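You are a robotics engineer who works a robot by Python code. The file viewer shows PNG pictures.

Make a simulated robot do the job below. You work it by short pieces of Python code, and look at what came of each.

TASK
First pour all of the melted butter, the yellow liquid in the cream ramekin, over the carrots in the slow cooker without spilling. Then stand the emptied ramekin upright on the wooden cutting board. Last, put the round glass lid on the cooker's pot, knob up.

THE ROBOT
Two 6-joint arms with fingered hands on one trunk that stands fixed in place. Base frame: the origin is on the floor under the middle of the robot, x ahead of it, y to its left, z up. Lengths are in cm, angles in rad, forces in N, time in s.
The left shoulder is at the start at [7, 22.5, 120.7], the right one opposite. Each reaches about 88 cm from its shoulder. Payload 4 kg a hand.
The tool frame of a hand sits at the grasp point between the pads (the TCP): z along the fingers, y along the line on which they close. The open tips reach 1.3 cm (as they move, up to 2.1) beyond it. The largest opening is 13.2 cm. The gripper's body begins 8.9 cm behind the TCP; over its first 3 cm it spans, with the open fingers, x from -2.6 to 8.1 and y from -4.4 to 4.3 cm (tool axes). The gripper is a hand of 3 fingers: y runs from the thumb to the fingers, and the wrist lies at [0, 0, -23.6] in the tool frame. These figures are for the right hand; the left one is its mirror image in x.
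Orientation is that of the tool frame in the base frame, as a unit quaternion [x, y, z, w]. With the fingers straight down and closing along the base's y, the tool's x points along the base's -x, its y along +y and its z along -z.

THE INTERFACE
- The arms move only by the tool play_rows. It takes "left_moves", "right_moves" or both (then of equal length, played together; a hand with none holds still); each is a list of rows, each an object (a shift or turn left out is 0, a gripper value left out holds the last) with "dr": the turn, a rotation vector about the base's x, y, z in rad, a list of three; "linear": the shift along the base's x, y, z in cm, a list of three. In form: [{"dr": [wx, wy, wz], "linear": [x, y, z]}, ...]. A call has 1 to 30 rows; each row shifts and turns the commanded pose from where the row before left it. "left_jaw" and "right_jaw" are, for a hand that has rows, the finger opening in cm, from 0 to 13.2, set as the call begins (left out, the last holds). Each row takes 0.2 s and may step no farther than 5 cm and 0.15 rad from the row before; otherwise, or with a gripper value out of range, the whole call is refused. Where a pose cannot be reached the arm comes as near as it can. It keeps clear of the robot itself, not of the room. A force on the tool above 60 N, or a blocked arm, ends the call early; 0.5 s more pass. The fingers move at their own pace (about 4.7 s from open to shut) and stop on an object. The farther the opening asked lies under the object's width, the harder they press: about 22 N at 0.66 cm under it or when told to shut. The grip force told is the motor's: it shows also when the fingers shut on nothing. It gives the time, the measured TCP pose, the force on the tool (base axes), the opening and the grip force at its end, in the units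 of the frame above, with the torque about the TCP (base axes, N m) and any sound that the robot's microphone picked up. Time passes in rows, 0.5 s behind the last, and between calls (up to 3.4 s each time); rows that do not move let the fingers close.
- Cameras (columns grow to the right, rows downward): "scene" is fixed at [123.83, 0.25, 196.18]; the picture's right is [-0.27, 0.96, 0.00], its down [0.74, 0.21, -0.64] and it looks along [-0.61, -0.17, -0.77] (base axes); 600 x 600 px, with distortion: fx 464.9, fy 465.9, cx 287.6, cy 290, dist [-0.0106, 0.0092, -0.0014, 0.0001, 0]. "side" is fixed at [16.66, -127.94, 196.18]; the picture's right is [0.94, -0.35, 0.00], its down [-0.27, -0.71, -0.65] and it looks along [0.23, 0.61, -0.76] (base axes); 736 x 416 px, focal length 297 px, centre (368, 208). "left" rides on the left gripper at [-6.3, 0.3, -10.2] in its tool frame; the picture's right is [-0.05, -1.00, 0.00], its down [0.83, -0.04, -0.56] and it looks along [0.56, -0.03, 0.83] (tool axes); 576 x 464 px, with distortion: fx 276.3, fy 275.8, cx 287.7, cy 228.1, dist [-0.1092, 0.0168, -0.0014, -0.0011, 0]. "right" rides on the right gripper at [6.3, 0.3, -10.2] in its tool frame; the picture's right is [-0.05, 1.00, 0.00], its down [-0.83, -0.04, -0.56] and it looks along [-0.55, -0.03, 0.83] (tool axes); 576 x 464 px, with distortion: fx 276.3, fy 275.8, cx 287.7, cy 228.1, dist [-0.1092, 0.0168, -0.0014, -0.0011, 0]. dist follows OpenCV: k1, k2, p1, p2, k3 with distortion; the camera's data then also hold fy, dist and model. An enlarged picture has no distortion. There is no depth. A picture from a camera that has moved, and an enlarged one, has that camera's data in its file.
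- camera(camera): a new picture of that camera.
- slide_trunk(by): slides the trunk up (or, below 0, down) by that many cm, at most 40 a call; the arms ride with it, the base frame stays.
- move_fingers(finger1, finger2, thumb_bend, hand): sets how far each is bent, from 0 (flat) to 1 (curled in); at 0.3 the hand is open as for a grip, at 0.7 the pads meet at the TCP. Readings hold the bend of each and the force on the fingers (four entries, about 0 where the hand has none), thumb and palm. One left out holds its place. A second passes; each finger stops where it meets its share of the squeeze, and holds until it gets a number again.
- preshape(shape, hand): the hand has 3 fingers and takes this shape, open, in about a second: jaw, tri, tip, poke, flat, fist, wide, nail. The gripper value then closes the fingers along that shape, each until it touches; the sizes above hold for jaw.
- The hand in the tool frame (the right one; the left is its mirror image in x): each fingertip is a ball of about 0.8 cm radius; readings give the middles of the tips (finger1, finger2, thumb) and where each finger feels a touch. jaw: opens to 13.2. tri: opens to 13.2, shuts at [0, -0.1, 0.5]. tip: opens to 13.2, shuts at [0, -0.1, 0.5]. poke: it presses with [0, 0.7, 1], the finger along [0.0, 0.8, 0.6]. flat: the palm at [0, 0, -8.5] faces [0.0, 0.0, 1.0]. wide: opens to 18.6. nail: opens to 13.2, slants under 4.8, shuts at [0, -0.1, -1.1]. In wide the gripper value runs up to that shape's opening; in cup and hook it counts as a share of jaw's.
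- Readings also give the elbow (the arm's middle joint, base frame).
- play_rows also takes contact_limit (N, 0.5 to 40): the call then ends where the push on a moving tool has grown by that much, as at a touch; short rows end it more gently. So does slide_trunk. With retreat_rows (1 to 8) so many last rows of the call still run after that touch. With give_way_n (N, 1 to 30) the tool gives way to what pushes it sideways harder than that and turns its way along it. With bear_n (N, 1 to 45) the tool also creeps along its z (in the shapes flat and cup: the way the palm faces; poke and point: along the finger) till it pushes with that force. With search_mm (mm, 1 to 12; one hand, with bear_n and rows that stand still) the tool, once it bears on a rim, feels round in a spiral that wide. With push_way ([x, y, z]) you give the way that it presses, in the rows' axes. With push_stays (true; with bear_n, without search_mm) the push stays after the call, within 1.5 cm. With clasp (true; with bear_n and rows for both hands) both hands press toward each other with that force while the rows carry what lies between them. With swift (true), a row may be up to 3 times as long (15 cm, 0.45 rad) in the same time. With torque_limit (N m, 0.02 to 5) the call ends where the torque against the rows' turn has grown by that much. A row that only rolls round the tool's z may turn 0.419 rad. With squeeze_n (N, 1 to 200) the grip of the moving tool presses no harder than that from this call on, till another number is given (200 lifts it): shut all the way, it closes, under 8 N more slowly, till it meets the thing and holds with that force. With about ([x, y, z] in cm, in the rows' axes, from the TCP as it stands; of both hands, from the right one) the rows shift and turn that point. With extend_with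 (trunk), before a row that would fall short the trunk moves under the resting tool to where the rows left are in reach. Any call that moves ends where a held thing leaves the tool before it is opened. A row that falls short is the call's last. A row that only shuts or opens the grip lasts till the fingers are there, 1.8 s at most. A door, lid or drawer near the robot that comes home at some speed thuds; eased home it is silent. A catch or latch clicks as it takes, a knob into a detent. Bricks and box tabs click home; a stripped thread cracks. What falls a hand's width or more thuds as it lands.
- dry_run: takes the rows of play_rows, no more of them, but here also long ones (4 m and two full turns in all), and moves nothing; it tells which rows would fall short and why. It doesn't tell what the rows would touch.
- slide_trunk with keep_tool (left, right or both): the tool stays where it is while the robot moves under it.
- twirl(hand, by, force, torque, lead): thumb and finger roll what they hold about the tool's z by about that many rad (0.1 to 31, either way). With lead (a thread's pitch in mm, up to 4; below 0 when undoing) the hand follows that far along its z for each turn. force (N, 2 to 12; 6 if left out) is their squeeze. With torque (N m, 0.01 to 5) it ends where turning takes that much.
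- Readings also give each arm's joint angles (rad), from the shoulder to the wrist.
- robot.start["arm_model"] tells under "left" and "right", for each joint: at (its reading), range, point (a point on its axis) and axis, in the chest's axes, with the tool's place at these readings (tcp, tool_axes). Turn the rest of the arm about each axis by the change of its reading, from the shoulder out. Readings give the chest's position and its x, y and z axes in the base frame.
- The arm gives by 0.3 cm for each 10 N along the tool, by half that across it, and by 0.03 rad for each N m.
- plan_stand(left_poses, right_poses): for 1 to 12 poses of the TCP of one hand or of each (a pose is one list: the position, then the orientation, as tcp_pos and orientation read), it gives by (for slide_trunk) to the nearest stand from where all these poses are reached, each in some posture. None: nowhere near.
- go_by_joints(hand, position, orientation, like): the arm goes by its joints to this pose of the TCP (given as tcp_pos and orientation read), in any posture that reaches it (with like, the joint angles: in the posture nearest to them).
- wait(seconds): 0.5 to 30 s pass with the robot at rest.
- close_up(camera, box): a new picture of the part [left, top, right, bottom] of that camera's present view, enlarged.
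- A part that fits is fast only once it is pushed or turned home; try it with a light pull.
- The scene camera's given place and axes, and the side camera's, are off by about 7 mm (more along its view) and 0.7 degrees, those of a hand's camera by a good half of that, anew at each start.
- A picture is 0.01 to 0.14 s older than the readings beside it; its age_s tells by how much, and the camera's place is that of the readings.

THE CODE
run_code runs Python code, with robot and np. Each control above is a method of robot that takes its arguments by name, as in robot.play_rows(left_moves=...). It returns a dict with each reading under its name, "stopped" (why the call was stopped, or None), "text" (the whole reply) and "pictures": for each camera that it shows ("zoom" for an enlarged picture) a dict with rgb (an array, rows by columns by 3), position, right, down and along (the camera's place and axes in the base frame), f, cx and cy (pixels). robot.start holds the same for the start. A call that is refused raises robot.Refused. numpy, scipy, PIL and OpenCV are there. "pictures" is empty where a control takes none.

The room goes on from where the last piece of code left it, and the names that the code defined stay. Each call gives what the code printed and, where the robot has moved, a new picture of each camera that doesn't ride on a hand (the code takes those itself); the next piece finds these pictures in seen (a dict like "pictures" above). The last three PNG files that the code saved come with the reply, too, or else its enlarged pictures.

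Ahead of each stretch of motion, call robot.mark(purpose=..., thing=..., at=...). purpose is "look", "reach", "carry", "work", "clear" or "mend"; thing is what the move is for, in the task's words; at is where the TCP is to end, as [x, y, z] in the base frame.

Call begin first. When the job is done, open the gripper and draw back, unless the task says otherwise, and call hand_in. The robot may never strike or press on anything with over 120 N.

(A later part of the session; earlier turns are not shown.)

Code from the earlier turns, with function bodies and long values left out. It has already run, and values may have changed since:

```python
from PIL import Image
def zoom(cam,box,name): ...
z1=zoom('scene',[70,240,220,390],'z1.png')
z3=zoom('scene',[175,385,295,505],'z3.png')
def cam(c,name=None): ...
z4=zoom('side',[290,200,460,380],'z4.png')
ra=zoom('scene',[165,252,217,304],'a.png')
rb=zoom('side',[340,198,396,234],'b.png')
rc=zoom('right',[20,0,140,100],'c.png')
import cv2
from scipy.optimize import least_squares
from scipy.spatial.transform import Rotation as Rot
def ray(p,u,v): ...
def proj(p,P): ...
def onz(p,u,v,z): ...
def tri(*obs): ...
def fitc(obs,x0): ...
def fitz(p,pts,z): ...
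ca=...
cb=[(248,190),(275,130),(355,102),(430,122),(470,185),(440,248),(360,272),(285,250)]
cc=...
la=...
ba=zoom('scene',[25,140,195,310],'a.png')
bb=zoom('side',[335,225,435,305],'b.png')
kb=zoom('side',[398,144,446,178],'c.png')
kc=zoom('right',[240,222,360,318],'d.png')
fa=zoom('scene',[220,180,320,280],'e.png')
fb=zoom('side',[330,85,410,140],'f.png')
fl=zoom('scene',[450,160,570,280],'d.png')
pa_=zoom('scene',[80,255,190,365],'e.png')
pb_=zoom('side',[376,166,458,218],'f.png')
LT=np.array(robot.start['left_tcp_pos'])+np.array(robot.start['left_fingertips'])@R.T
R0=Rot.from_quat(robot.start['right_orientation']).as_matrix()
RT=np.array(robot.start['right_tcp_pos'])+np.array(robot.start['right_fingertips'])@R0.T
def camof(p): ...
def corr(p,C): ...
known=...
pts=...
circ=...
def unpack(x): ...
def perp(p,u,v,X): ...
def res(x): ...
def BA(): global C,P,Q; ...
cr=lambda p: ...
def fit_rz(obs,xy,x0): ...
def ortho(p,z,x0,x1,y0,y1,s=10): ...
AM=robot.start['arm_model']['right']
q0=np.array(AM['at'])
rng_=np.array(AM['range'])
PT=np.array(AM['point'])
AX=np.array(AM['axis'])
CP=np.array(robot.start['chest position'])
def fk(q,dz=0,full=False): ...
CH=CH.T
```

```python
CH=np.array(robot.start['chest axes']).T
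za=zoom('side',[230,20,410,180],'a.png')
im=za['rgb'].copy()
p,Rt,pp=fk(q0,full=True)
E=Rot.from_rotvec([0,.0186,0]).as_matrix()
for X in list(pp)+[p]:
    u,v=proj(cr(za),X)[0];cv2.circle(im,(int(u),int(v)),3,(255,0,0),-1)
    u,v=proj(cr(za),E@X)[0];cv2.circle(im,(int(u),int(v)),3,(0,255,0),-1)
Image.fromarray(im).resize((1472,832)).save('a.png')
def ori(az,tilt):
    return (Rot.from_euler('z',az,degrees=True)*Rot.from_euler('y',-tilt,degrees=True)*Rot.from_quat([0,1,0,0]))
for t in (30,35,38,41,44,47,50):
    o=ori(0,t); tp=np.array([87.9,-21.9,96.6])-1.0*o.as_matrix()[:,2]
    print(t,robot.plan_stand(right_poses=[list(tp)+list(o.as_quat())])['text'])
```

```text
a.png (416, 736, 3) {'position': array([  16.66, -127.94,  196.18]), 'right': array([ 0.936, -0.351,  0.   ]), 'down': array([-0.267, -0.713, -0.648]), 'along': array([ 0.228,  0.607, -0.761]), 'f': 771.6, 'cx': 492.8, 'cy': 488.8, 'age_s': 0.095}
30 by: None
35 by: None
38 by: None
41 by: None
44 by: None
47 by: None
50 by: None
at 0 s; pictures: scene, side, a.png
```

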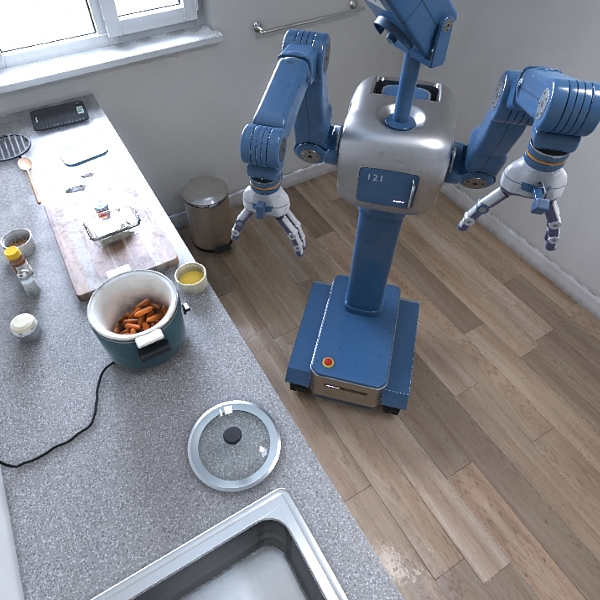

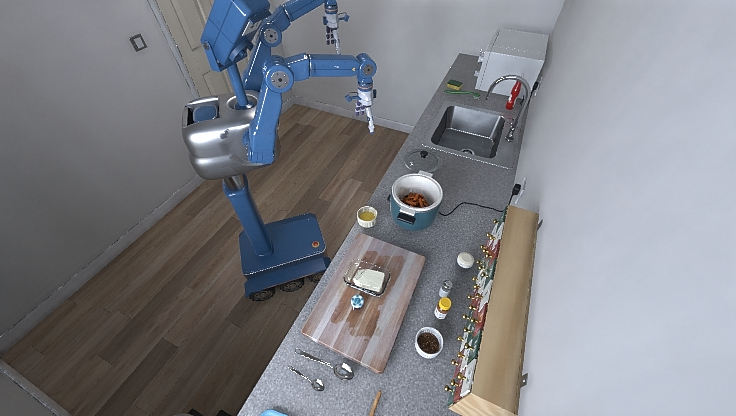

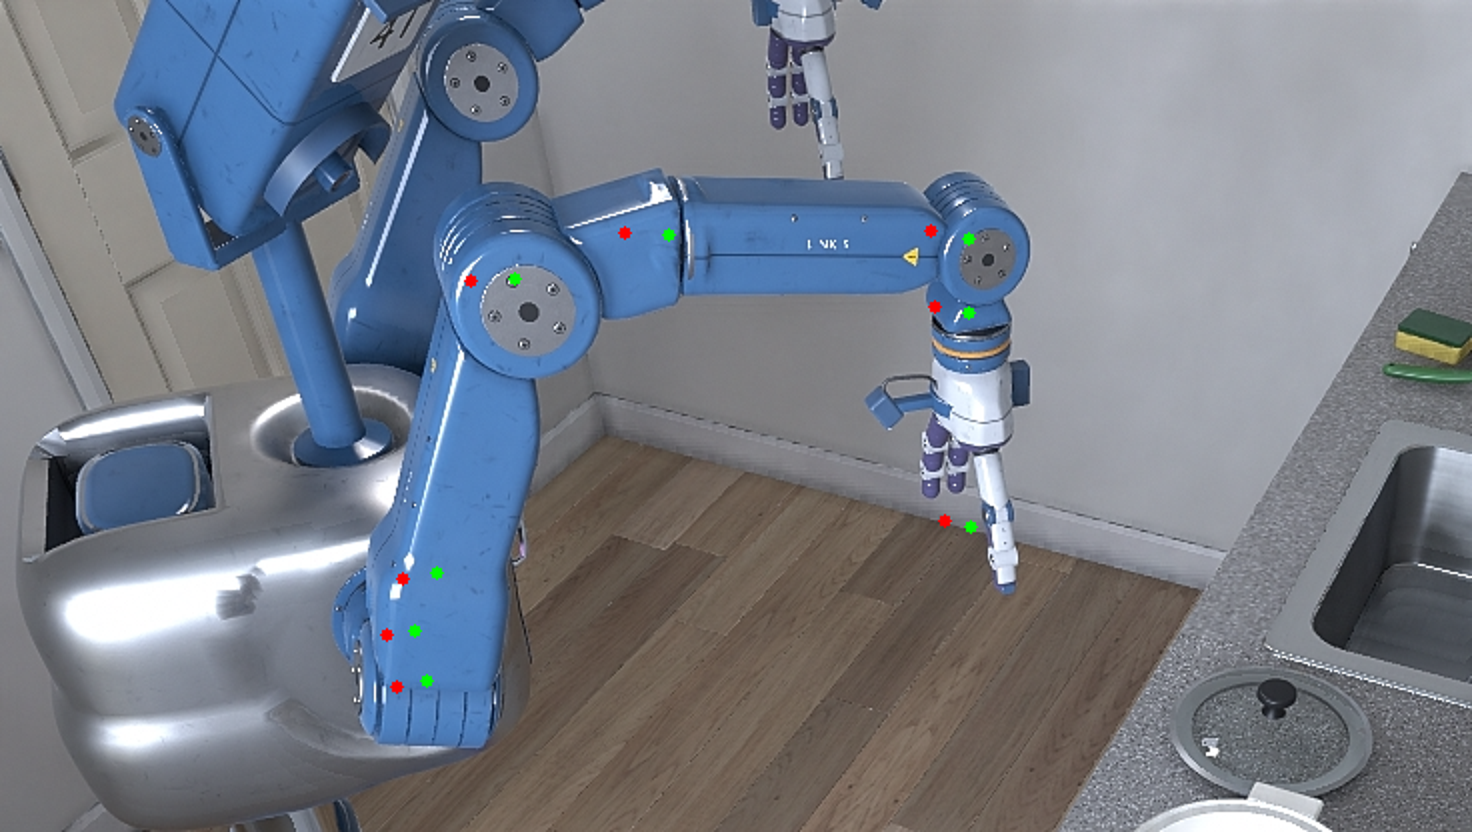

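```python
st=robot.start
def cur(r): return np.array(r['right_tcp_pos']),Rot.from_quat(r['right_orientation'])
p0,o0=cur(st)
for t in (50,52,54,57,60,65,70,80,90):
    o=ori(0,t); tp=np.array([87.9,-21.9,96.6])-1.0*o.as_matrix()[:,2]
    print(t,o.as_matrix()[:,2],robot.plan_stand(right_poses=[list(tp)+list(o.as_quat())])['text'])
for t in (40,45,50,55,60,70):
    o=ori(0,t); tp=np.array([87.9,-21.9,96.6])-1.0*o.as_matrix()[:,2]
    print(t,robot.dry_run(right_moves=[{'linear':list(tp-p0),'dr':list((o*o0.inv()).as_rotvec())}])['text'])
```

```text
50 [ 0.766  0.    -0.643] by: None
52 [ 0.788  0.    -0.616] by: None
54 [ 0.809  0.    -0.588] by: -10.0
57 [ 0.839  0.    -0.545] by: -10.0
60 [ 0.866  0.    -0.5  ] by: -10.0
65 [ 0.906  0.    -0.423] by: -10.0
70 [ 0.94   0.    -0.342] by: -10.0
80 [ 0.985  0.    -0.174] by: -20.0
90 [ 1.  0. -0.] by: -20.0
40 right hand would fall short: row 1 (row 1: the arm is stretched; short by 1.1 cm and 0.017 rad; no clear posture reaches the last pose from here; with extend_with the robot looks for a place from which the rows are in reach)
right fingertips at the last pose, as now bent (base frame): [[86.4, -14.5, 96.2], [88.3, -14.5, 97.8], [87.3, -29.4, 97.1]]
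45 every row is in reach
right fingertips at the last pose, as now bent (base frame): [[86.5, -14.5, 96.1], [88.2, -14.5, 97.8], [87.2, -29.4, 97.1]]
50 every row is in reach
right fingertips at the last pose, as now bent (base frame): [[86.5, -14.5, 96.0], [88.0, -14.5, 97.9], [87.2, -29.4, 97.0]]
55 every row is in reach
right fingertips at the last pose, as now bent (base frame): [[86.6, -14.5, 95.9], [87.9, -14.5, 97.9], [87.2, -29.4, 97.0]]
60 every row is in reach
right fingertips at the last pose, as now bent (base frame): [[86.6, -14.5, 95.8], [87.8, -14.5, 97.9], [87.1, -29.4, 96.9]]
70 every row is in reach
right fingertips at the last pose, as now bent (base frame): [[86.8, -14.5, 95.7], [87.6, -14.5, 97.9], [87.1, -29.4, 96.8]]
at 0 s; pictures: scene, side
```

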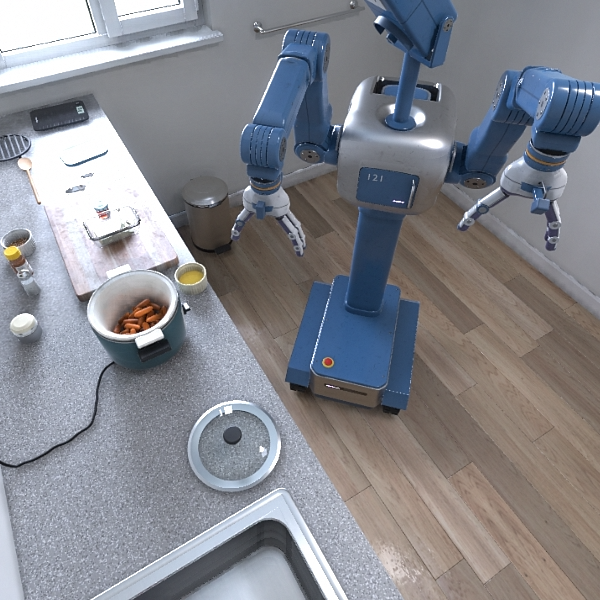

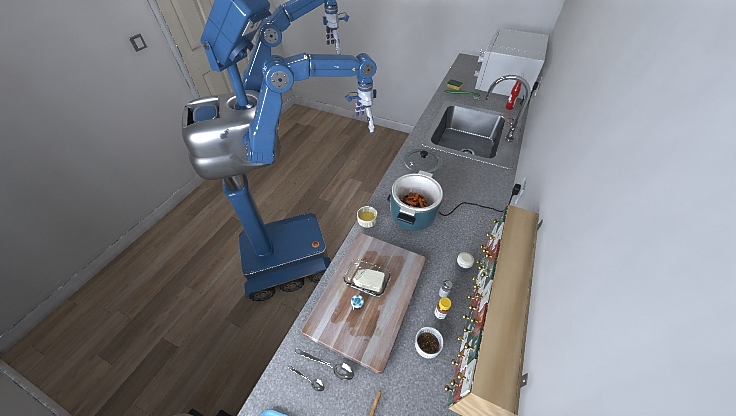

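```python
CH=E@np.array(robot.start['chest axes']).T; CP=E@np.array(robot.start['chest position'])
def fk(q,dz=0,full=False):
    R=np.eye(3);t=np.zeros(3);pp=[]
    for i in range(7):
        pp.append(R@PT[i]+t)
        if i==2: continue
        Ri=cv2.Rodrigues(AX[i]/np.linalg.norm(AX[i])*(q[i]-q0[i]))[0]
        t=t+R@(PT[i]-Ri@PT[i]);R=R@Ri
    c=CP+CH[:,2]*dz
    p=CH@(R@np.array(AM['tcp'])+t)+c; Rt=CH@R@np.array(AM['tool_axes']).T
    if full: return p,Rt,np.array(pp)@CH.T+c
    return p,Rt
IDX=[0,1,3,4,5,6]
def ik(p,o,qs,dz=0):
    Rm=o.as_matrix()
    def f(x):
        q=np.zeros(7);q[IDX]=x;pp,R=fk(q,dz)
        return np.concatenate([pp-p,20*(R-Rm).ravel()/1.414])
    s=least_squares(f,np.array(qs)[IDX],method='lm');q=np.zeros(7);q[IDX]=s.x
    return q,np.linalg.norm(s.fun)
def interp(a,b,n):
    rv=(b[1]*a[1].inv()).as_rotvec()
    return [(a[0]+(b[0]-a[0])*k/n,Rot.from_rotvec(rv*k/n)*a[1]) for k in range(1,n+1)]
def jpath(poses,qs,dz=0):
    out=[];er=[]
    for p,o in poses:
        qs,e=ik(p,o,qs,dz);out.append(qs);er.append(e)
    return np.array(out),np.array(er)
def hd(a): return np.array([np.cos(np.radians(a)),np.sin(np.radians(a)),0])
RAM=np.array([45.45,-49.5,95.6]);POT=np.array([66.35,-53.85,107.0]);Z=np.array([0,0,1.])
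def plan(al,azg,azl,phi,dz,show=True):
    og=ori(azg,al);pg=RAM-2.3*Z-1.0*og.as_matrix()[:,2]
    rim_t=og.inv().apply(RAM-pg)
    op=ori(azl+phi,al);L=hd(azl);ax=np.cross(Z,L)
    lip_t=rim_t+op.inv().apply(4.4*L)
    def pp(th,lip):
        o=Rot.from_rotvec(ax*np.radians(th))*op;return lip-o.apply(lip_t),o
    K=[(p0+dz*Z,o0),(pg-9*og.as_matrix()[:,2],og),(pg,og),(pg+20*Z,og)]+[pp(th,POT-1.5*L+Z*h) for th,h in ((0,8),(30,7),(60,5),(90,3),(120,3))]
    K+=[pp(0,POT+8*Z-1.5*L),(np.array([41,-67,114.]),op),(np.array([41,-67,97.]),op)]
    ps=[];
    for a,b in zip(K,K[1:]):ps+=interp(a,b,6)
    J,e=jpath(ps,q0,dz)
    m=np.minimum(J-rng_[:,0],rng_[:,1]-J)[:,IDX].min(0)
    print((al,azg,azl,phi,dz),'err',e.max().round(2),'margin',m.round(2),'min|q6|',np.abs(J[:,5]).min().round(2),'travel',np.abs(np.diff(J,axis=0)).sum(0)[IDX].round(1))
    if show: print(J[5::6].round(2))
plan(42,-55,-119,45,0); plan(42,-55,-119,45,-8)
plan(35,-55,-119,45,-8)
plan(42,-20,61,-45,-8)
```

```text
(42, -55, -119, 45, 0) err 4.68 margin [-1.42 -0.36 -0.01 -0.87 -0.33  1.62] min|q6| 0.75 travel [ 4.8  6.   3.7 11.8  6.   6.5]
[[ 3.06  1.57  0.    2.52 -2.35 -1.77  0.3 ]
 [ 2.84  1.57  0.    2.3  -2.52 -1.5   0.27]
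 [ 3.62  1.73  0.    2.29 -2.18 -2.02 -0.18]
 [ 4.35  2.93  0.    1.12 -3.74 -1.89 -0.78]
 [ 4.39  2.72  0.    1.2  -3.1  -1.97 -0.49]
 [ 4.26  2.43  0.    1.25 -2.36 -1.79 -0.15]
 [ 3.95  2.14  0.    1.23 -1.62 -1.33 -0.06]
 [ 3.66  2.04  0.    1.12 -0.84 -1.02 -0.32]
 [ 4.35  2.93  0.    1.12 -3.74 -1.89 -0.78]
 [ 3.52  1.57  0.    1.76 -2.24 -1.91 -0.3 ]
 [ 2.96  1.57  0.    1.8  -2.35 -1.56  0.1 ]]
(42, -55, -119, 45, -8) err 4.44 margin [-0.79  0.47  0.01  0.54  0.02  1.61] min|q6| 0.84 travel [5.  6.1 3.6 8.4 4.9 4.7]
[[ 3.4   1.57  0.    2.5  -2.11 -1.9   0.16]
 [ 3.12  1.57  0.    2.32 -2.32 -1.68  0.12]
 [ 3.43  0.89  0.    2.15 -1.59 -1.38 -0.06]
 [ 2.39  0.2   0.    0.95 -0.87 -1.19 -0.19]
 [ 2.54  0.38  0.    0.99 -0.51 -1.05 -0.29]
 [ 2.66  0.63  0.    1.08 -0.17 -0.91 -0.44]
 [ 2.71  0.91  0.    1.13  0.25 -0.86 -0.71]
 [ 2.61  1.1   0.    1.11  0.8  -1.01 -0.99]
 [ 2.39  0.2   0.    0.95 -0.87 -1.19 -0.19]
 [ 3.75  1.57  0.    1.76 -2.25 -1.98 -0.45]
 [ 3.23  1.57  0.    1.78 -2.28 -1.74 -0.1 ]]
(35, -55, -119, 45, -8) err 4.03 margin [-1.75 -0.35  0.13 -0.83 -0.57  1.61] min|q6| 0.91 travel [ 5.2  5.8  3.7 10.9  5.6  5.6]
[[ 3.47  1.57  0.    2.39 -1.96 -1.88  0.07]
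 [ 3.19  1.57  0.    2.25 -2.16 -1.66  0.04]
 [ 4.19  2.29  0.    2.04 -2.71 -2.57 -0.82]
 [ 4.67  2.92  0.    0.8  -3.69 -1.93 -0.8 ]
 [ 4.71  2.73  0.    0.85 -3.11 -1.99 -0.56]
 [ 4.59  2.48  0.    0.95 -2.42 -1.88 -0.27]
 [ 4.29  2.23  0.    1.01 -1.69 -1.55 -0.12]
 [ 3.95  2.11  0.    0.98 -0.95 -1.2  -0.25]
 [ 4.67  2.92  0.    0.8  -3.69 -1.93 -0.8 ]
 [ 3.92  1.72  0.    1.68 -2.34 -2.12 -0.59]
 [ 3.29  1.57  0.    1.69 -2.15 -1.74 -0.2 ]]
(42, -20, 61, -45, -8) err 8.56 margin [-1.65 -0.42  0.09 -1.68  0.01 -0.09] min|q6| 0.92 travel [5.2 4.3 3.2 9.3 4.6 5.4]
[[ 3.49  1.57  0.    2.42 -1.97 -1.83 -0.4 ]
 [ 3.18  1.57  0.    2.25 -2.19 -1.5  -0.43]
 [ 3.88  1.57  0.    2.07 -1.76 -1.8  -0.82]
 [ 4.48  2.25  0.    0.97 -2.26 -1.83 -2.21]
 [ 4.62  2.47  0.    1.   -2.95 -1.99 -2.51]
 [ 4.56  2.69  0.    1.07 -3.56 -1.95 -2.81]
 [ 4.4   2.87  0.    1.12 -4.08 -1.77 -3.01]
 [ 4.24  2.98  0.    1.09 -4.55 -1.53 -3.09]
 [ 4.48  2.25  0.    0.97 -2.26 -1.83 -2.21]
 [ 3.98  1.57  0.    1.03 -1.46 -1.85 -2.3 ]
 [ 3.3   1.57  0.    0.78 -1.   -1.57 -2.7 ]]
at 0 s; pictures: none, as the robot has not moved
```

```python
def un(u,n,z): return np.array([(u+n)/2**.5,(u-n)/2**.5,z])
def plan(al,azg,azl,phi,azp,n,dz,show=True,sh=1.0):
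    og=ori(azg,al);pg=RAM-2.3*Z-1.0*og.as_matrix()[:,2]
    rim_t=og.inv().apply(RAM-pg)
    op=ori(azl+phi,al);L=hd(azl);ax=np.cross(Z,L);ob=ori(azp,al)
    lip_t=rim_t+op.inv().apply(4.4*L)
    def pp(th,lip):
        o=Rot.from_rotvec(ax*np.radians(th))*op;return lip-o.apply(lip_t),o
    c=POT-1.5*L-sh*hd(-29)
    K=[(p0+dz*Z,o0),(pg-9*og.as_matrix()[:,2],og),(pg,og),(pg+20*Z+[3,0,0],og)]+[pp(th,c+Z*h) for th,h in ((15,7.5),(30,7),(60,5),(90,3),(120,3))]
    K+=[pp(30,c+7*Z),(un(-19.2,n,114),ob),(un(-19.2,n,97),ob)]
    ps=[];
    for a,b in zip(K,K[1:]):ps+=interp(a,b,6)
    J,e=jpath(ps,q0,dz)
    m=np.minimum(J-rng_[:,0],rng_[:,1]-J)[:,IDX].min(0)
    print((al,azg,azl,phi,azp,n,dz),'err',e.max().round(2),'margin',m.round(2),'min|q6|',np.abs(J[:,5]).min().round(2),'travel',np.abs(np.diff(J,axis=0)).sum(0)[IDX].round(1))
    if show: print(J[5::6].round(2))
plan(42,-85,-119,45,-85,86,0)
plan(42,-75,-119,45,-75,88,0)
plan(35,-80,-119,45,-80,86,0)
plan(42,-90,-110,40,-90,84,0)
plan(40,-75,-115,45,-75,86,6)
```

```text
(42, -85, -119, 45, -85, 86, 0) err 0.0 margin [0.   0.43 0.32 0.89 0.68 1.71] min|q6| 0.67 travel [3.1 3.2 2.2 7.2 3.  6.2]
[[ 2.62  0.29  0.    2.19 -1.48 -0.95  1.02]
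 [ 2.44  0.58  0.    2.08 -1.8  -1.05  1.08]
 [ 2.89  0.47  0.    1.95 -1.35 -1.21  0.5 ]
 [ 2.47  0.31  0.    1.22 -0.82 -0.92 -0.04]
 [ 2.56  0.43  0.    1.26 -0.66 -0.83 -0.13]
 [ 2.68  0.74  0.    1.31 -0.29 -0.69 -0.41]
 [ 2.7   1.04  0.    1.29  0.21 -0.71 -0.83]
 [ 2.49  1.16  0.    1.18  0.9  -1.03 -1.2 ]
 [ 2.56  0.43  0.    1.26 -0.66 -0.83 -0.13]
 [ 2.96  1.11  0.    1.41 -1.82 -1.32 -0.09]
 [ 2.59  1.19  0.    1.45 -1.97 -1.06  0.23]]
(42, -75, -119, 45, -75, 88, 0) err 0.0 margin [-0.06  0.44  0.19  0.81  0.77  1.68] min|q6| 0.67 travel [3.3 3.7 2.4 7.8 2.9 6.2]
[[ 2.69  0.43  0.    2.32 -1.74 -1.    1.03]
 [ 2.5   0.73  0.    2.18 -2.03 -1.11  1.01]
 [ 2.98  0.58  0.    2.05 -1.5  -1.19  0.43]
 [ 2.47  0.31  0.    1.22 -0.82 -0.92 -0.04]
 [ 2.56  0.43  0.    1.26 -0.66 -0.83 -0.13]
 [ 2.68  0.74  0.    1.31 -0.29 -0.69 -0.41]
 [ 2.7   1.04  0.    1.29  0.21 -0.71 -0.83]
 [ 2.49  1.16  0.    1.18  0.9  -1.03 -1.2 ]
 [ 2.56  0.43  0.    1.26 -0.66 -0.83 -0.13]
 [ 3.03  1.18  0.    1.38 -1.86 -1.24 -0.29]
 [ 2.66  1.28  0.    1.43 -2.04 -0.97  0.03]]
(35, -80, -119, 45, -80, 86, 0) err 0.0 margin [-0.03  0.45  0.3   0.99  0.71  1.69] min|q6| 0.8 travel [3.2 3.3 2.4 7.7 2.9 5.7]
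[[ 2.75  0.54  0.    2.22 -1.57 -1.02  0.83]
 [ 2.56  0.78  0.    2.1  -1.85 -1.05  0.87]
 [ 2.97  0.59  0.    1.94 -1.33 -1.2   0.34]
 [ 2.45  0.35  0.    1.13 -0.66 -0.98 -0.21]
 [ 2.53  0.47  0.    1.16 -0.48 -0.9  -0.31]
 [ 2.63  0.76  0.    1.21 -0.09 -0.8  -0.61]
 [ 2.58  1.02  0.    1.17  0.44 -0.9  -1.  ]
 [ 2.26  1.06  0.    1.04  1.13 -1.28 -1.25]
 [ 2.53  0.47  0.    1.16 -0.48 -0.9  -0.31]
 [ 2.99  1.12  0.    1.33 -1.68 -1.3  -0.29]
 [ 2.69  1.26  0.    1.4  -1.86 -1.04 -0.03]]
(42, -90, -110, 40, -90, 84, 0) err 0.0 margin [-0.02  0.43  0.38  0.88  0.57  1.72] min|q6| 0.8 travel [3.2 2.7 2.6 7.3 3.2 5.9]
[[ 2.59  0.25  0.    2.12 -1.37 -0.96  1.  ]
 [ 2.42  0.53  0.    2.03 -1.69 -1.04  1.09]
 [ 2.85  0.44  0.    1.9  -1.29 -1.23  0.54]
 [ 2.52  0.33  0.    1.29 -0.82 -0.89 -0.11]
 [ 2.58  0.45  0.    1.26 -0.61 -0.86 -0.26]
 [ 2.62  0.72  0.    1.19 -0.15 -0.87 -0.58]
 [ 2.5   0.93  0.    1.04  0.38 -1.06 -0.89]
 [ 2.14  0.98  0.    0.8   1.05 -1.44 -1.01]
 [ 2.58  0.45  0.    1.26 -0.61 -0.86 -0.26]
 [ 2.99  1.11  0.    1.46 -1.84 -1.41  0.01]
 [ 2.62  1.19  0.    1.5  -1.98 -1.15  0.32]]
(40, -75, -115, 45, -75, 86, 6) err 0.38 margin [-0.35  0.45  0.22  0.6   0.51  1.68] min|q6| 0.63 travel [4.6 3.7 2.7 8.9 4.3 7.1]
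[[ 2.52  0.47  0.    2.29 -1.88 -0.97  1.17]
 [ 2.31  0.68  0.    2.1  -2.11 -1.    1.15]
 [ 2.88  0.66  0.    2.09 -1.62 -1.16  0.55]
 [ 2.44  0.36  0.    1.34 -0.89 -0.77 -0.02]
 [ 2.52  0.5   0.    1.36 -0.69 -0.69 -0.18]
 [ 2.6   0.81  0.    1.33 -0.17 -0.64 -0.63]
 [ 2.49  1.03  0.    1.2   0.48 -0.84 -1.12]
 [ 2.08  1.02  0.    0.97  1.2  -1.35 -1.31]
 [ 2.52  0.5   0.    1.36 -0.69 -0.69 -0.18]
 [ 3.32  1.57  0.    1.51 -2.24 -1.49 -0.35]
 [ 2.54  1.3   0.    1.46 -2.1  -0.89  0.15]]
at 0 s; pictures: none, as the robot has not moved
```

```python
from scipy.interpolate import PchipInterpolator
from scipy.spatial.transform import RotationSpline, Slerp
def ease(n,a=.3):
    t=(np.arange(n*20)+.5)/(n*20);v=np.minimum(1,np.minimum(t,1-t)/a);v=np.sin(v*np.pi/2)**1.5
    s=np.cumsum(v);return (s/s[-1])[19::20]
def path(K,n):
    d=[0]+[max(np.linalg.norm(b[0]-a[0]),25*(b[1]*a[1].inv()).magnitude(),1e-3) for a,b in zip(K,K[1:])]
    s=np.cumsum(d);s/=s[-1]
    Pp=PchipInterpolator(s,np.array([k[0] for k in K]))
    Rr=PchipInterpolator(s,np.array([(k[1]*K[0][1].inv()).as_rotvec() for k in K]))
    return [(Pp(x),Rot.from_rotvec(Rr(x))*K[0][1]) for x in ease(n)]
def rows(a,ps):
    out=[]
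    for b in ps:
        out.append({'linear':[float(x) for x in b[0]-a[0]],'dr':[float(x) for x in (b[1]*a[1].inv()).as_rotvec()]});a=b
    return out
def check(a,ps,dz=0):
    rw=rows(a,ps);J,e=jpath(ps,st['right_joint angles'],dz)
    J=np.vstack([st['right_joint angles'],J])
    print('max step',max(np.linalg.norm(r['linear']) for r in rw).round(2),max(np.linalg.norm(r['dr']) for r in rw).round(3),'ikerr',e.max().round(2),'margin',np.minimum(J-rng_[:,0],rng_[:,1]-J)[:,IDX].min(0).round(2),'dq',np.abs(np.diff(J,axis=0)).max(0)[IDX].round(2))
    print(robot.dry_run(right_moves=rw)['text']);return J
def show(r):
    print('stopped:',r['stopped'])
    print('\n'.join(l for l in r['text'].split('\n') if not l.startswith('left_')))
def play(a,ps,**k):
    global st
    st=robot.play_rows(right_moves=rows(a,ps),**k);show(st)
    p,o=cur(st);print('err',p-ps[-1][0],(o*ps[-1][1].inv()).as_rotvec());return st
og=ori(-85,40);zg=og.as_matrix()[:,2]
pg=RAM-2.4*Z-1.2*zg
a=cur(st)
ps=path([a,(pg-8*zg+1.5*Z,og)],18)
J=check(a,ps);print(J[::3].round(2))
```

```text
max step 2.44 0.122 ikerr 0.0 margin [0.01 0.4  0.33 1.38 0.6  1.43] dq [0.05 0.04 0.1  0.15 0.09 0.24]
every row is in reach
right fingertips at the last pose, as now bent (base frame): [[52.0, -42.3, 100.6], [52.2, -44.1, 102.2], [37.3, -44.5, 101.5]]
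[[ 2.82  0.    0.    1.39  0.   -1.41 -1.57]
 [ 2.86  0.02  0.    1.5  -0.05 -1.31 -1.47]
 [ 2.94  0.07  0.    1.78 -0.27 -1.04 -1.08]
 [ 2.96  0.14  0.    2.   -0.63 -0.84 -0.49]
 [ 2.87  0.23  0.    2.14 -1.08 -0.82  0.22]
 [ 2.73  0.33  0.    2.18 -1.41 -0.94  0.79]
 [ 2.67  0.37  0.    2.18 -1.48 -0.99  0.94]]
at 0 s; pictures: scene, side
```

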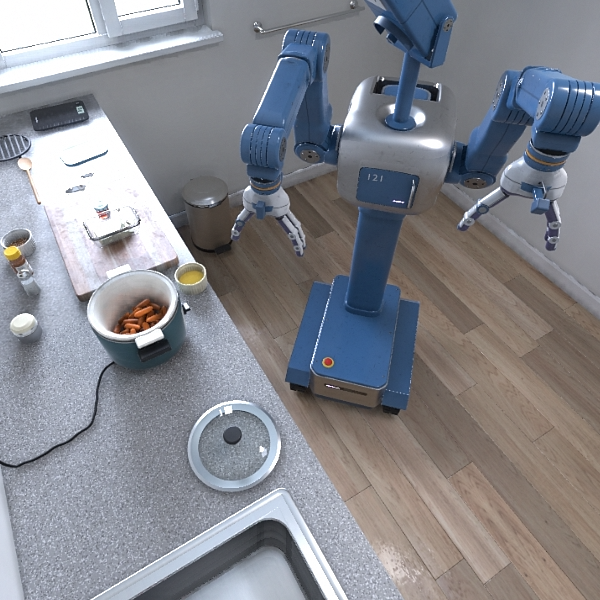

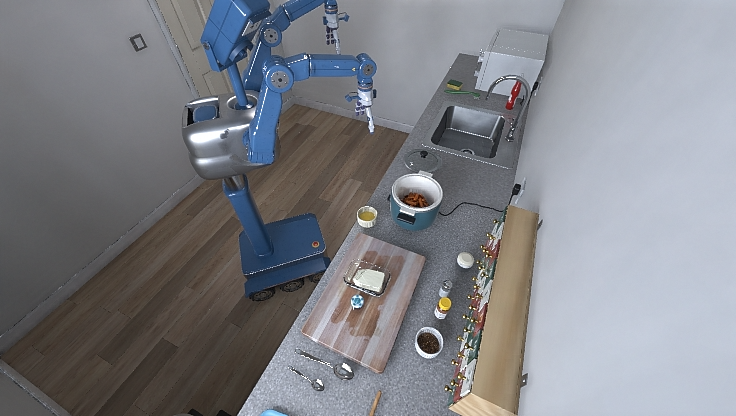

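```python
pre=(pg-8*zg+1.0*Z,og)
mid=interp(a,pre,2)[0];mid=(mid[0]-2.5*Z,mid[1])
ps=path([a,mid,pre],18)
J=check(a,ps)
robot.mark(purpose='reach',thing='cream ramekin',at=[float(x) for x in pg])
play(a,ps,right_jaw=12.0)
h1=cam('right','a.png')
s1=zoom('scene',[150,200,270,320],'b.png')
s2=zoom('side',[325,170,405,235],'c.png')
```

```text
max step 2.77 0.122 ikerr 0.0 margin [0.04 0.4  0.33 1.37 0.6  1.43] dq [0.04 0.04 0.11 0.16 0.11 0.24]
every row is in reach
right fingertips at the last pose, as now bent (base frame): [[52.0, -42.3, 100.1], [52.2, -44.1, 101.7], [37.3, -44.5, 101.0]]
stopped: None
t: 4.8
right_tcp_pos: [44.73, -43.46, 101.4]
right_orientation: [0.634, 0.694, -0.23, 0.251]
right_contact_force: [-0.3, -0.6, -0.8]
right_wrist_torque: [0.02, -0.02, -0.02]
right_finger_gap: 11.88
right_grip_force: 0.1
right_shape: jaw
right_bend: [0.34, 0.34, 0.34]
right_finger forces: [0.1, 0.1, 0.1, 0.0, 0.0, 0.0]
right_fingertips: [[1.22, 6.78, 0.44], [-1.16, 6.83, 0.48], [-0.05, -6.93, 0.43]]
right_joint angles: [2.67, 0.375, 0.0, 2.19, -1.494, -0.988, 0.955]
right_elbow: [23.44, -34.28, 146.31]
right joints allow a turn about the tool's z of: [2.094, -3.84]
trunk travel left (down, up): [-74.0, 10.0]
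chest position: [2.23, 0.02, 120.69]
chest axes: [[0.9998, 0.0, -0.0188], [0.0, 1.0, 0.0002], [0.0188, -0.0002, 0.9998]]
err [-0.205  0.149  0.152] [0.003 0.001 0.003]
b.png (600, 600, 3) {'position': array([123.83,   0.25, 196.18]), 'right': array([-0.269,  0.963,  0.   ]), 'down': array([ 0.742,  0.207, -0.638]), 'along': array([-0.614, -0.171, -0.77 ]), 'f': 2322.3, 'cx': 688.0, 'cy': 449.0, 'age_s': 0.088}
c.png (416, 736, 3) {'position': array([  16.66, -127.94,  196.18]), 'right': array([ 0.936, -0.351,  0.   ]), 'down': array([-0.267, -0.713, -0.648]), 'along': array([ 0.228,  0.607, -0.761]), 'f': 1899.4, 'cx': 387.2, 'cy': 243.2, 'age_s': 0.087}
at 5 s; pictures: scene, side, a.png, b.png, c.png
```

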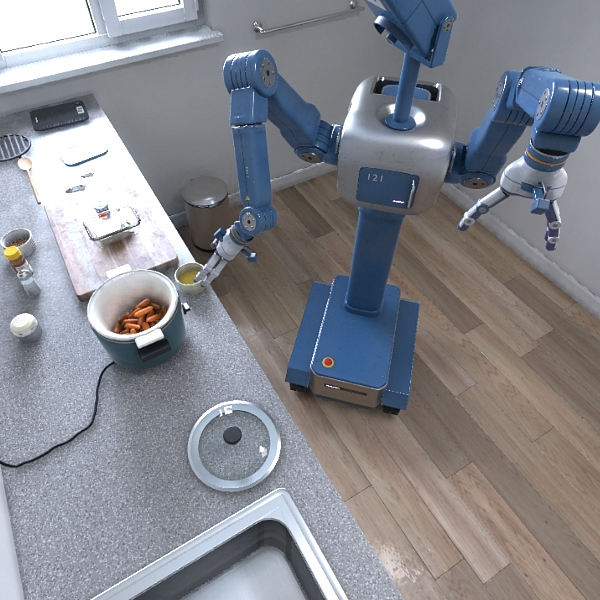

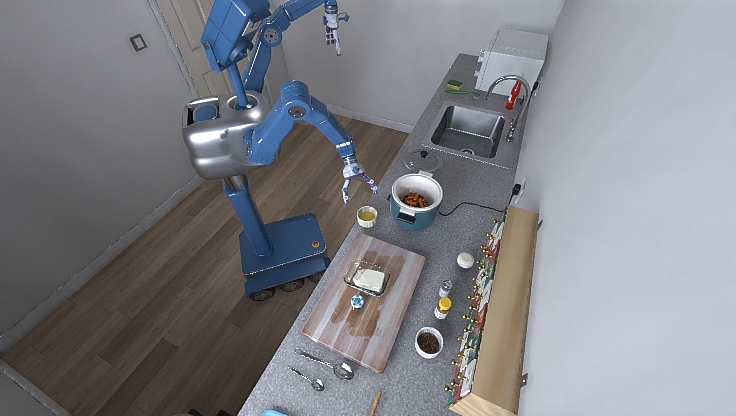

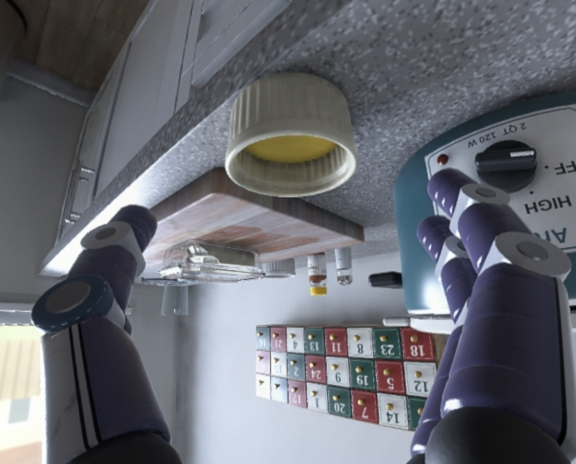

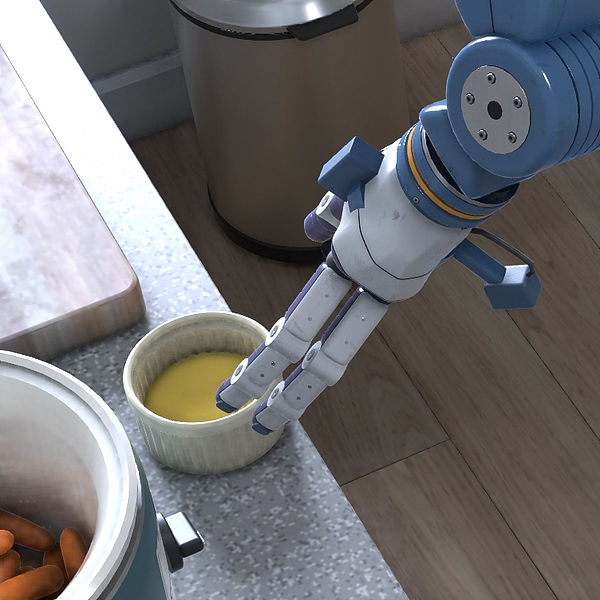

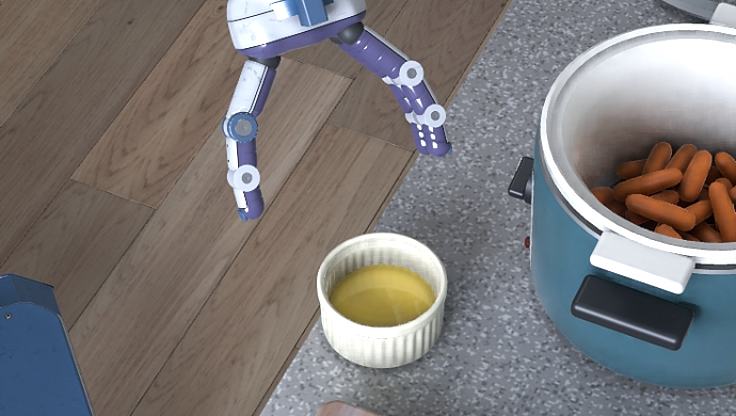

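```python
def circle(c,r,n=72,R=None):
    t=np.linspace(0,2*np.pi,n,endpoint=False);X=np.stack([r*np.cos(t),r*np.sin(t),0*t],1)
    return np.array(c)+(X if R is None else R.apply(X))
def overlay(p,sets,name,flip=False):
    im=p['rgb'].copy()
    for X,col in sets:
        for u,v in proj(cr(p),X):
            if abs(u)<1e4 and abs(v)<1e4: cv2.circle(im,(int(round(u)),int(round(v))),1,col,-1)
    Image.fromarray(im[::-1,::-1] if flip else im).save(name)
def tips(r):
    p,o=cur(r);return p+o.apply(np.array(r['right_fingertips']))
h2=zoom('right',[200,60,380,205],'a.png')
overlay(h2,[(circle(RAM,4.28),(255,0,0)),(circle([*RAM[:2],91.27],4.25),(0,255,0))],'a.png')
overlay(h1,[(tips(st),(255,255,0)),(np.array([P['b1'],P['b2'],P['h3'],P['h4']]),(255,0,0))],'b.png')
overlay(s2,[(tips(st),(255,255,0))],'c.png')
```

```text
a.png (461, 576, 3) {'position': array([ 43.97, -32.37, 105.22]), 'right': array([0.998, 0.05 , 0.03 ]), 'down': array([-0.015, -0.285,  0.958]), 'along': array([ 0.057, -0.957, -0.284]), 'f': 824.6, 'cx': 279.8, 'cy': 529.8, 'age_s': 0.022}
at 5 s; pictures: a.png, b.png, c.png
```

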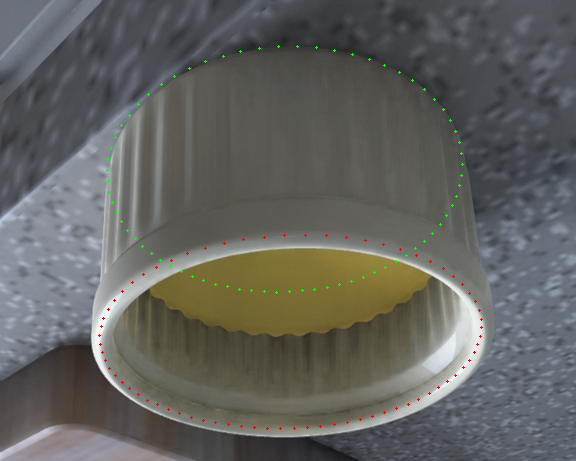

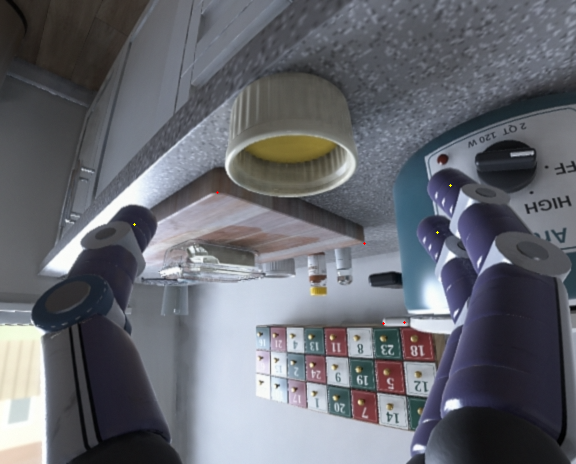

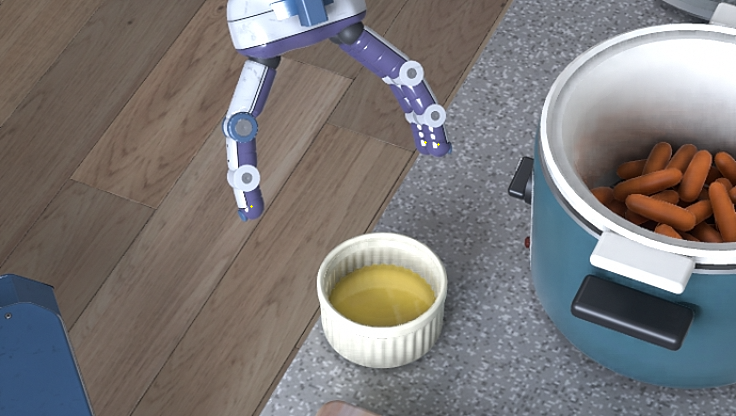

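```python
pg=np.array([45.47,-49.5,93.15])+0.25*hd(-85)-0.45*zg
a=cur(st);ps=path([a,(pg,og)],8)
play(a,ps,right_jaw=11.0,contact_limit=8)
print(tips(st))
if st['stopped'] is None and np.linalg.norm(cur(st)[0]-pg)<0.5:
    st=robot.play_rows(right_moves=[{'linear':[0,0,0]}]*6,right_jaw=0,squeeze_n=16);show(st);print(tips(st))
h1=cam('right','a.png')
s1=zoom('scene',[160,230,240,310],'b.png')
s2=zoom('side',[335,188,399,234],'c.png')
overlay(s1,[(circle(RAM,4.28),(255,0,0))],'b.png');overlay(s2,[(circle(RAM,4.28),(255,0,0))],'c.png')
```

```text
stopped: None
t: 9.3
right_tcp_pos: [45.46, -49.61, 93.32]
right_orientation: [0.636, 0.691, -0.231, 0.254]
right_contact_force: [0.2, -0.1, 0.3]
right_wrist_torque: [0.0, -0.02, 0.02]
right_finger_gap: 10.77
right_grip_force: 0.0
right_shape: jaw
right_bend: [0.37, 0.37, 0.38]
right_finger forces: [0.0, 0.0, 0.0, 0.0, 0.0, 0.0]
right_fingertips: [[1.18, 6.29, 0.53], [-1.14, 6.26, 0.48], [-0.05, -6.39, 0.39]]
right_joint angles: [2.449, 0.646, 0.0, 2.066, -1.824, -1.049, 1.042]
right_elbow: [25.78, -41.88, 138.42]
right joints allow a turn about the tool's z of: [1.92, -4.014]
trunk travel left (down, up): [-74.0, 10.0]
chest position: [2.25, 0.01, 120.69]
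chest axes: [[0.9998, 0.0, -0.0191], [0.0, 1.0, 0.0003], [0.0191, -0.0003, 0.9998]]
err [-0.007 -0.149 -0.175] [-0.002 -0.004 -0.003]
[[ 51.685 -48.522  92.178]
 [ 51.796 -50.26   93.713]
 [ 39.118 -50.436  93.03 ]]
stopped: None
t: 12.1
right_tcp_pos: [45.45, -49.57, 93.33]
right_orientation: [0.637, 0.69, -0.231, 0.253]
right_contact_force: [-0.8, 0.0, -0.5]
right_mean force: [-0.19, 0.07, -0.09]
right_wrist_torque: [0.01, -0.03, 0.0]
right_finger_gap: 7.56
right_grip_force: 16.1
right_shape: jaw
right_bend: [0.48, 0.48, 0.45]
right_finger forces: [8.2, 9.4, 0.0, 0.0, 18.0, 0.0]
right_fingertips: [[1.13, 4.38, 0.49], [-1.22, 4.39, 0.51], [-0.04, -5.23, 0.37]]
right_touch: [[1.13, 3.92, 0.42], [-1.1, 3.8, 0.49], [-0.04, -4.56, 0.25]]
right_joint angles: [2.449, 0.646, 0.0, 2.068, -1.826, -1.049, 1.045]
right_elbow: [25.78, -41.88, 138.42]
right joints allow a turn about the tool's z of: [1.92, -4.014]
trunk travel left (down, up): [-74.0, 10.0]
chest position: [2.25, 0.03, 120.69]
chest axes: [[0.9998, 0.0, -0.019], [0.0, 1.0, 0.0001], [0.019, -0.0001, 0.9998]]
[[ 49.775 -48.668  92.243]
 [ 49.926 -50.472  93.741]
 [ 40.26  -50.262  93.054]]
b.png (600, 600, 3) {'position': array([123.83,   0.25, 196.18]), 'right': array([-0.269,  0.963,  0.   ]), 'down': array([ 0.742,  0.207, -0.638]), 'along': array([-0.614, -0.171, -0.77 ]), 'f': 3481.0, 'cx': 956.5, 'cy': 449.3, 'age_s': 0.042}
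c.png (416, 736, 3) {'position': array([  16.66, -127.94,  196.18]), 'right': array([ 0.936, -0.351,  0.   ]), 'down': array([-0.267, -0.713, -0.648]), 'along': array([ 0.228,  0.607, -0.761]), 'f': 2683.9, 'cx': 377.0, 'cy': 180.9, 'age_s': 0.041}
at 12 s; pictures: scene, side, a.png, b.png, c.png
```

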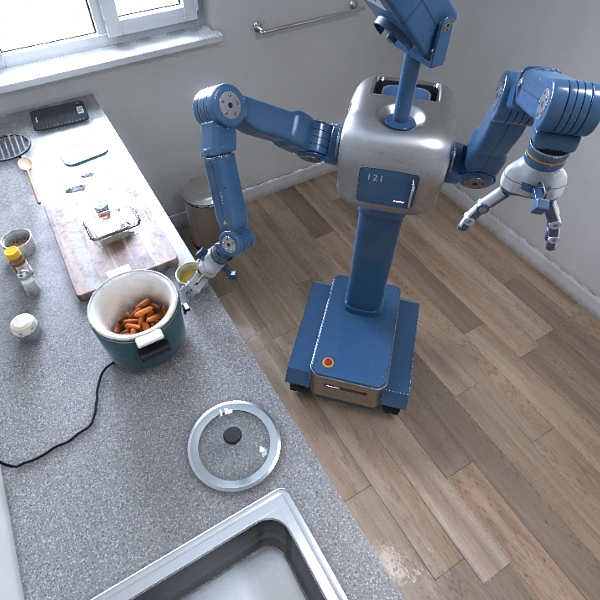

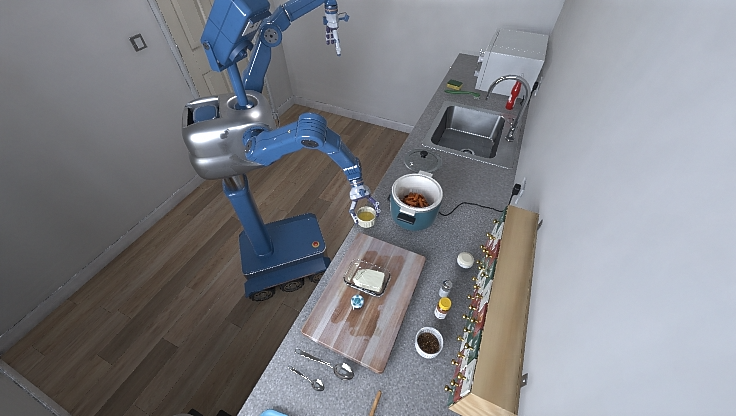

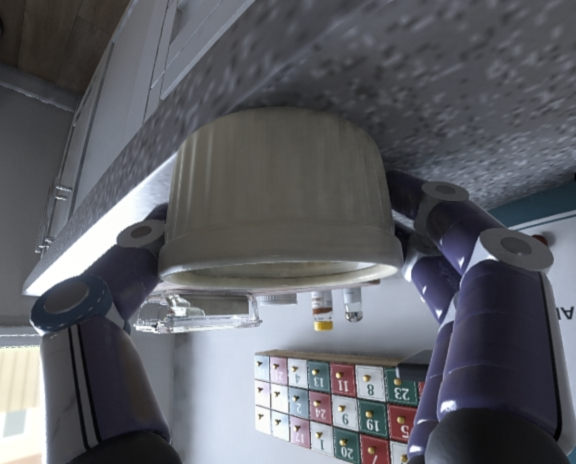

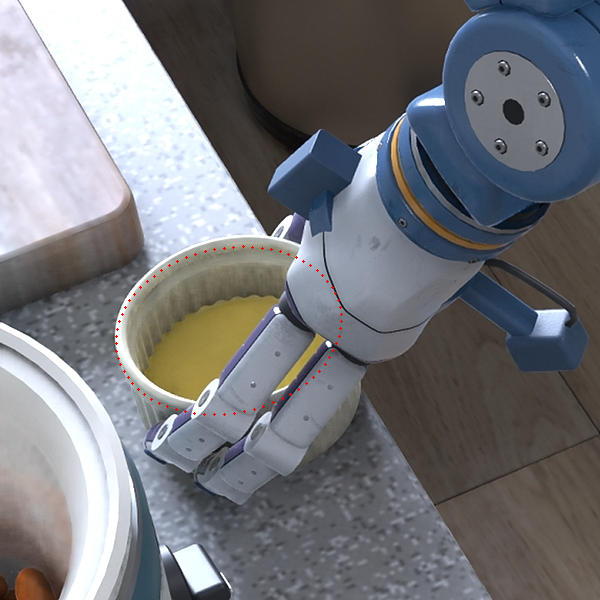

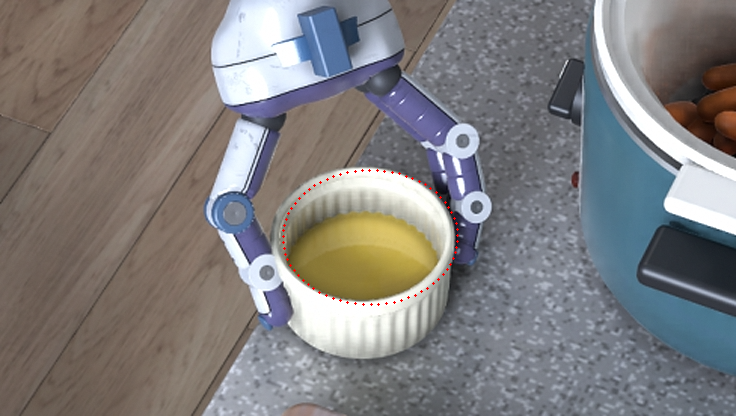

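```python
G=cur(st)
RAMg=np.array([45.1,-49.55,95.6])
toT=lambda X:G[1].inv().apply(np.array(X)-G[0])
rim_t=toT(RAMg);up_t=G[1].inv().apply(Z)
ramT=toT(np.vstack([circle(RAMg,4.56),circle(RAMg-4.7*Z,4.3)]))
def box(lo,hi,n=5): return np.array(np.meshgrid(*[np.linspace(l,h,n) for l,h in zip(lo,hi)])).reshape(3,-1).T
bodyT=np.vstack([box([-2.8,-4.6,-14],[2.8,4.6,-8.5]),box([2,-1.4,-12.5],[8.3,1.8,-8.7]),box([-4.6,-1,-14],[-2,1,-9.5]),box([-3.5,-3.5,-27],[3.5,3.5,-14])])
handT=np.vstack([bodyT,box([-1.1,-7.8,-5.5],[1.1,-5,-3]),box([-1.1,-6.6,-3],[1.1,-4.4,1.3]),box([-2.4,4.5,-5.5],[2.4,7.3,-3]),box([-2.3,3.6,-3],[2.3,6,1.3])])
def potclear(ps,T):
    out=[]
    for p,o in ps:
        X=p+o.apply(T);d=X-POT;r=np.hypot(d[:,0],d[:,1])
        dr=np.maximum(0,np.maximum(r-11.0,8.6-r));dz=np.maximum(0,d[:,2])
        u=np.abs(d[:,0]+d[:,1])/2**.5;n=np.abs(d[:,0]-d[:,1])/2**.5
        dh=np.sqrt(np.maximum(0,np.maximum(u-14,10-u))**2+np.maximum(0,n-3.7)**2+dz**2)
        out.append(min(np.hypot(dr,dz).min(),dh.min()))
    return np.round(out,1)
yaw=lambda a:Rot.from_euler('z',a,degrees=True)
azl=-122;op=yaw(5)*G[1];L=hd(azl);axp=np.cross(Z,L)
lip_t=rim_t+op.inv().apply(4.4*L)
cpt=POT-1.5*L-0.7*hd(-29)
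def pp(th):
    h=np.interp(th,[0,10,35,60,90,120,130],[7.5,7.2,4.5,3,2.2,3,5])
    o=Rot.from_rotvec(axp*np.radians(th))*op;return cpt+h*Z-o.apply(lip_t),o
a=G
K=[a,(G[0]+[0.3,0.2,9],G[1]),(G[0]+[2.5,0.3,17],G[1]),(G[0]+[9,0.3,20.3],yaw(2)*G[1]),pp(10)]
ps1=path(K,24);J=check(a,ps1);print(potclear(ps1,np.vstack([ramT,handT])))
pour=[pp(t) for t in np.linspace(10,125,24)]
print(potclear(pour,np.vstack([ramT,handT])))
J2,e=jpath(pour,J[-1]);print(J2[::3].round(2),e.max())
print(robot.dry_run(right_moves=rows(a,ps1[3::4]+pour))['text'])
```

```text
max step 2.51 0.031 ikerr 0.0 margin [0.12 0.67 0.42 1.04 0.81 1.96] dq [0.06 0.05 0.1  0.07 0.03 0.08]
every row is in reach
right fingertips at the last pose, as now bent (base frame): [[73.7, -46.7, 112.2], [73.9, -48.7, 113.5], [64.3, -49.3, 111.8]]
[3.5 3.5 3.5 3.5 3.5 3.4 3.3 3.3 2.9 2.9 2.9 2.8 3.6 4.2 4.2 4.1 4.  3.8 3.7 3.6 3.5 3.4 3.3 3.3]
[3.3 3.1 2.9 2.7 2.5 2.3 2.2 2.1 1.9 1.8 1.7 1.8 1.9 2.  2.2 2.4 2.5 2.9 3.  3.1 3.1 3.1 2.9 3.7]
[[ 2.32  0.27  0.    1.03 -0.78 -1.05 -0.03]
 [ 2.41  0.38  0.    1.11 -0.63 -0.91 -0.07]
 [ 2.49  0.51  0.    1.18 -0.46 -0.79 -0.17]
 [ 2.55  0.65  0.    1.22 -0.26 -0.71 -0.33]
 [ 2.6   0.8   0.    1.24 -0.02 -0.68 -0.54]
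 [ 2.6   0.94  0.    1.24  0.26 -0.72 -0.77]
 [ 2.57  1.04  0.    1.2   0.56 -0.82 -0.97]
 [ 2.46  1.09  0.    1.15  0.89 -0.99 -1.13]] 0.0007202933701535965
every row is in reach
right fingertips at the last pose, as now bent (base frame): [[68.3, -55.4, 119.5], [69.1, -56.5, 117.5], [64.4, -49.0, 113.2]]
at 12 s; pictures: scene, side
```

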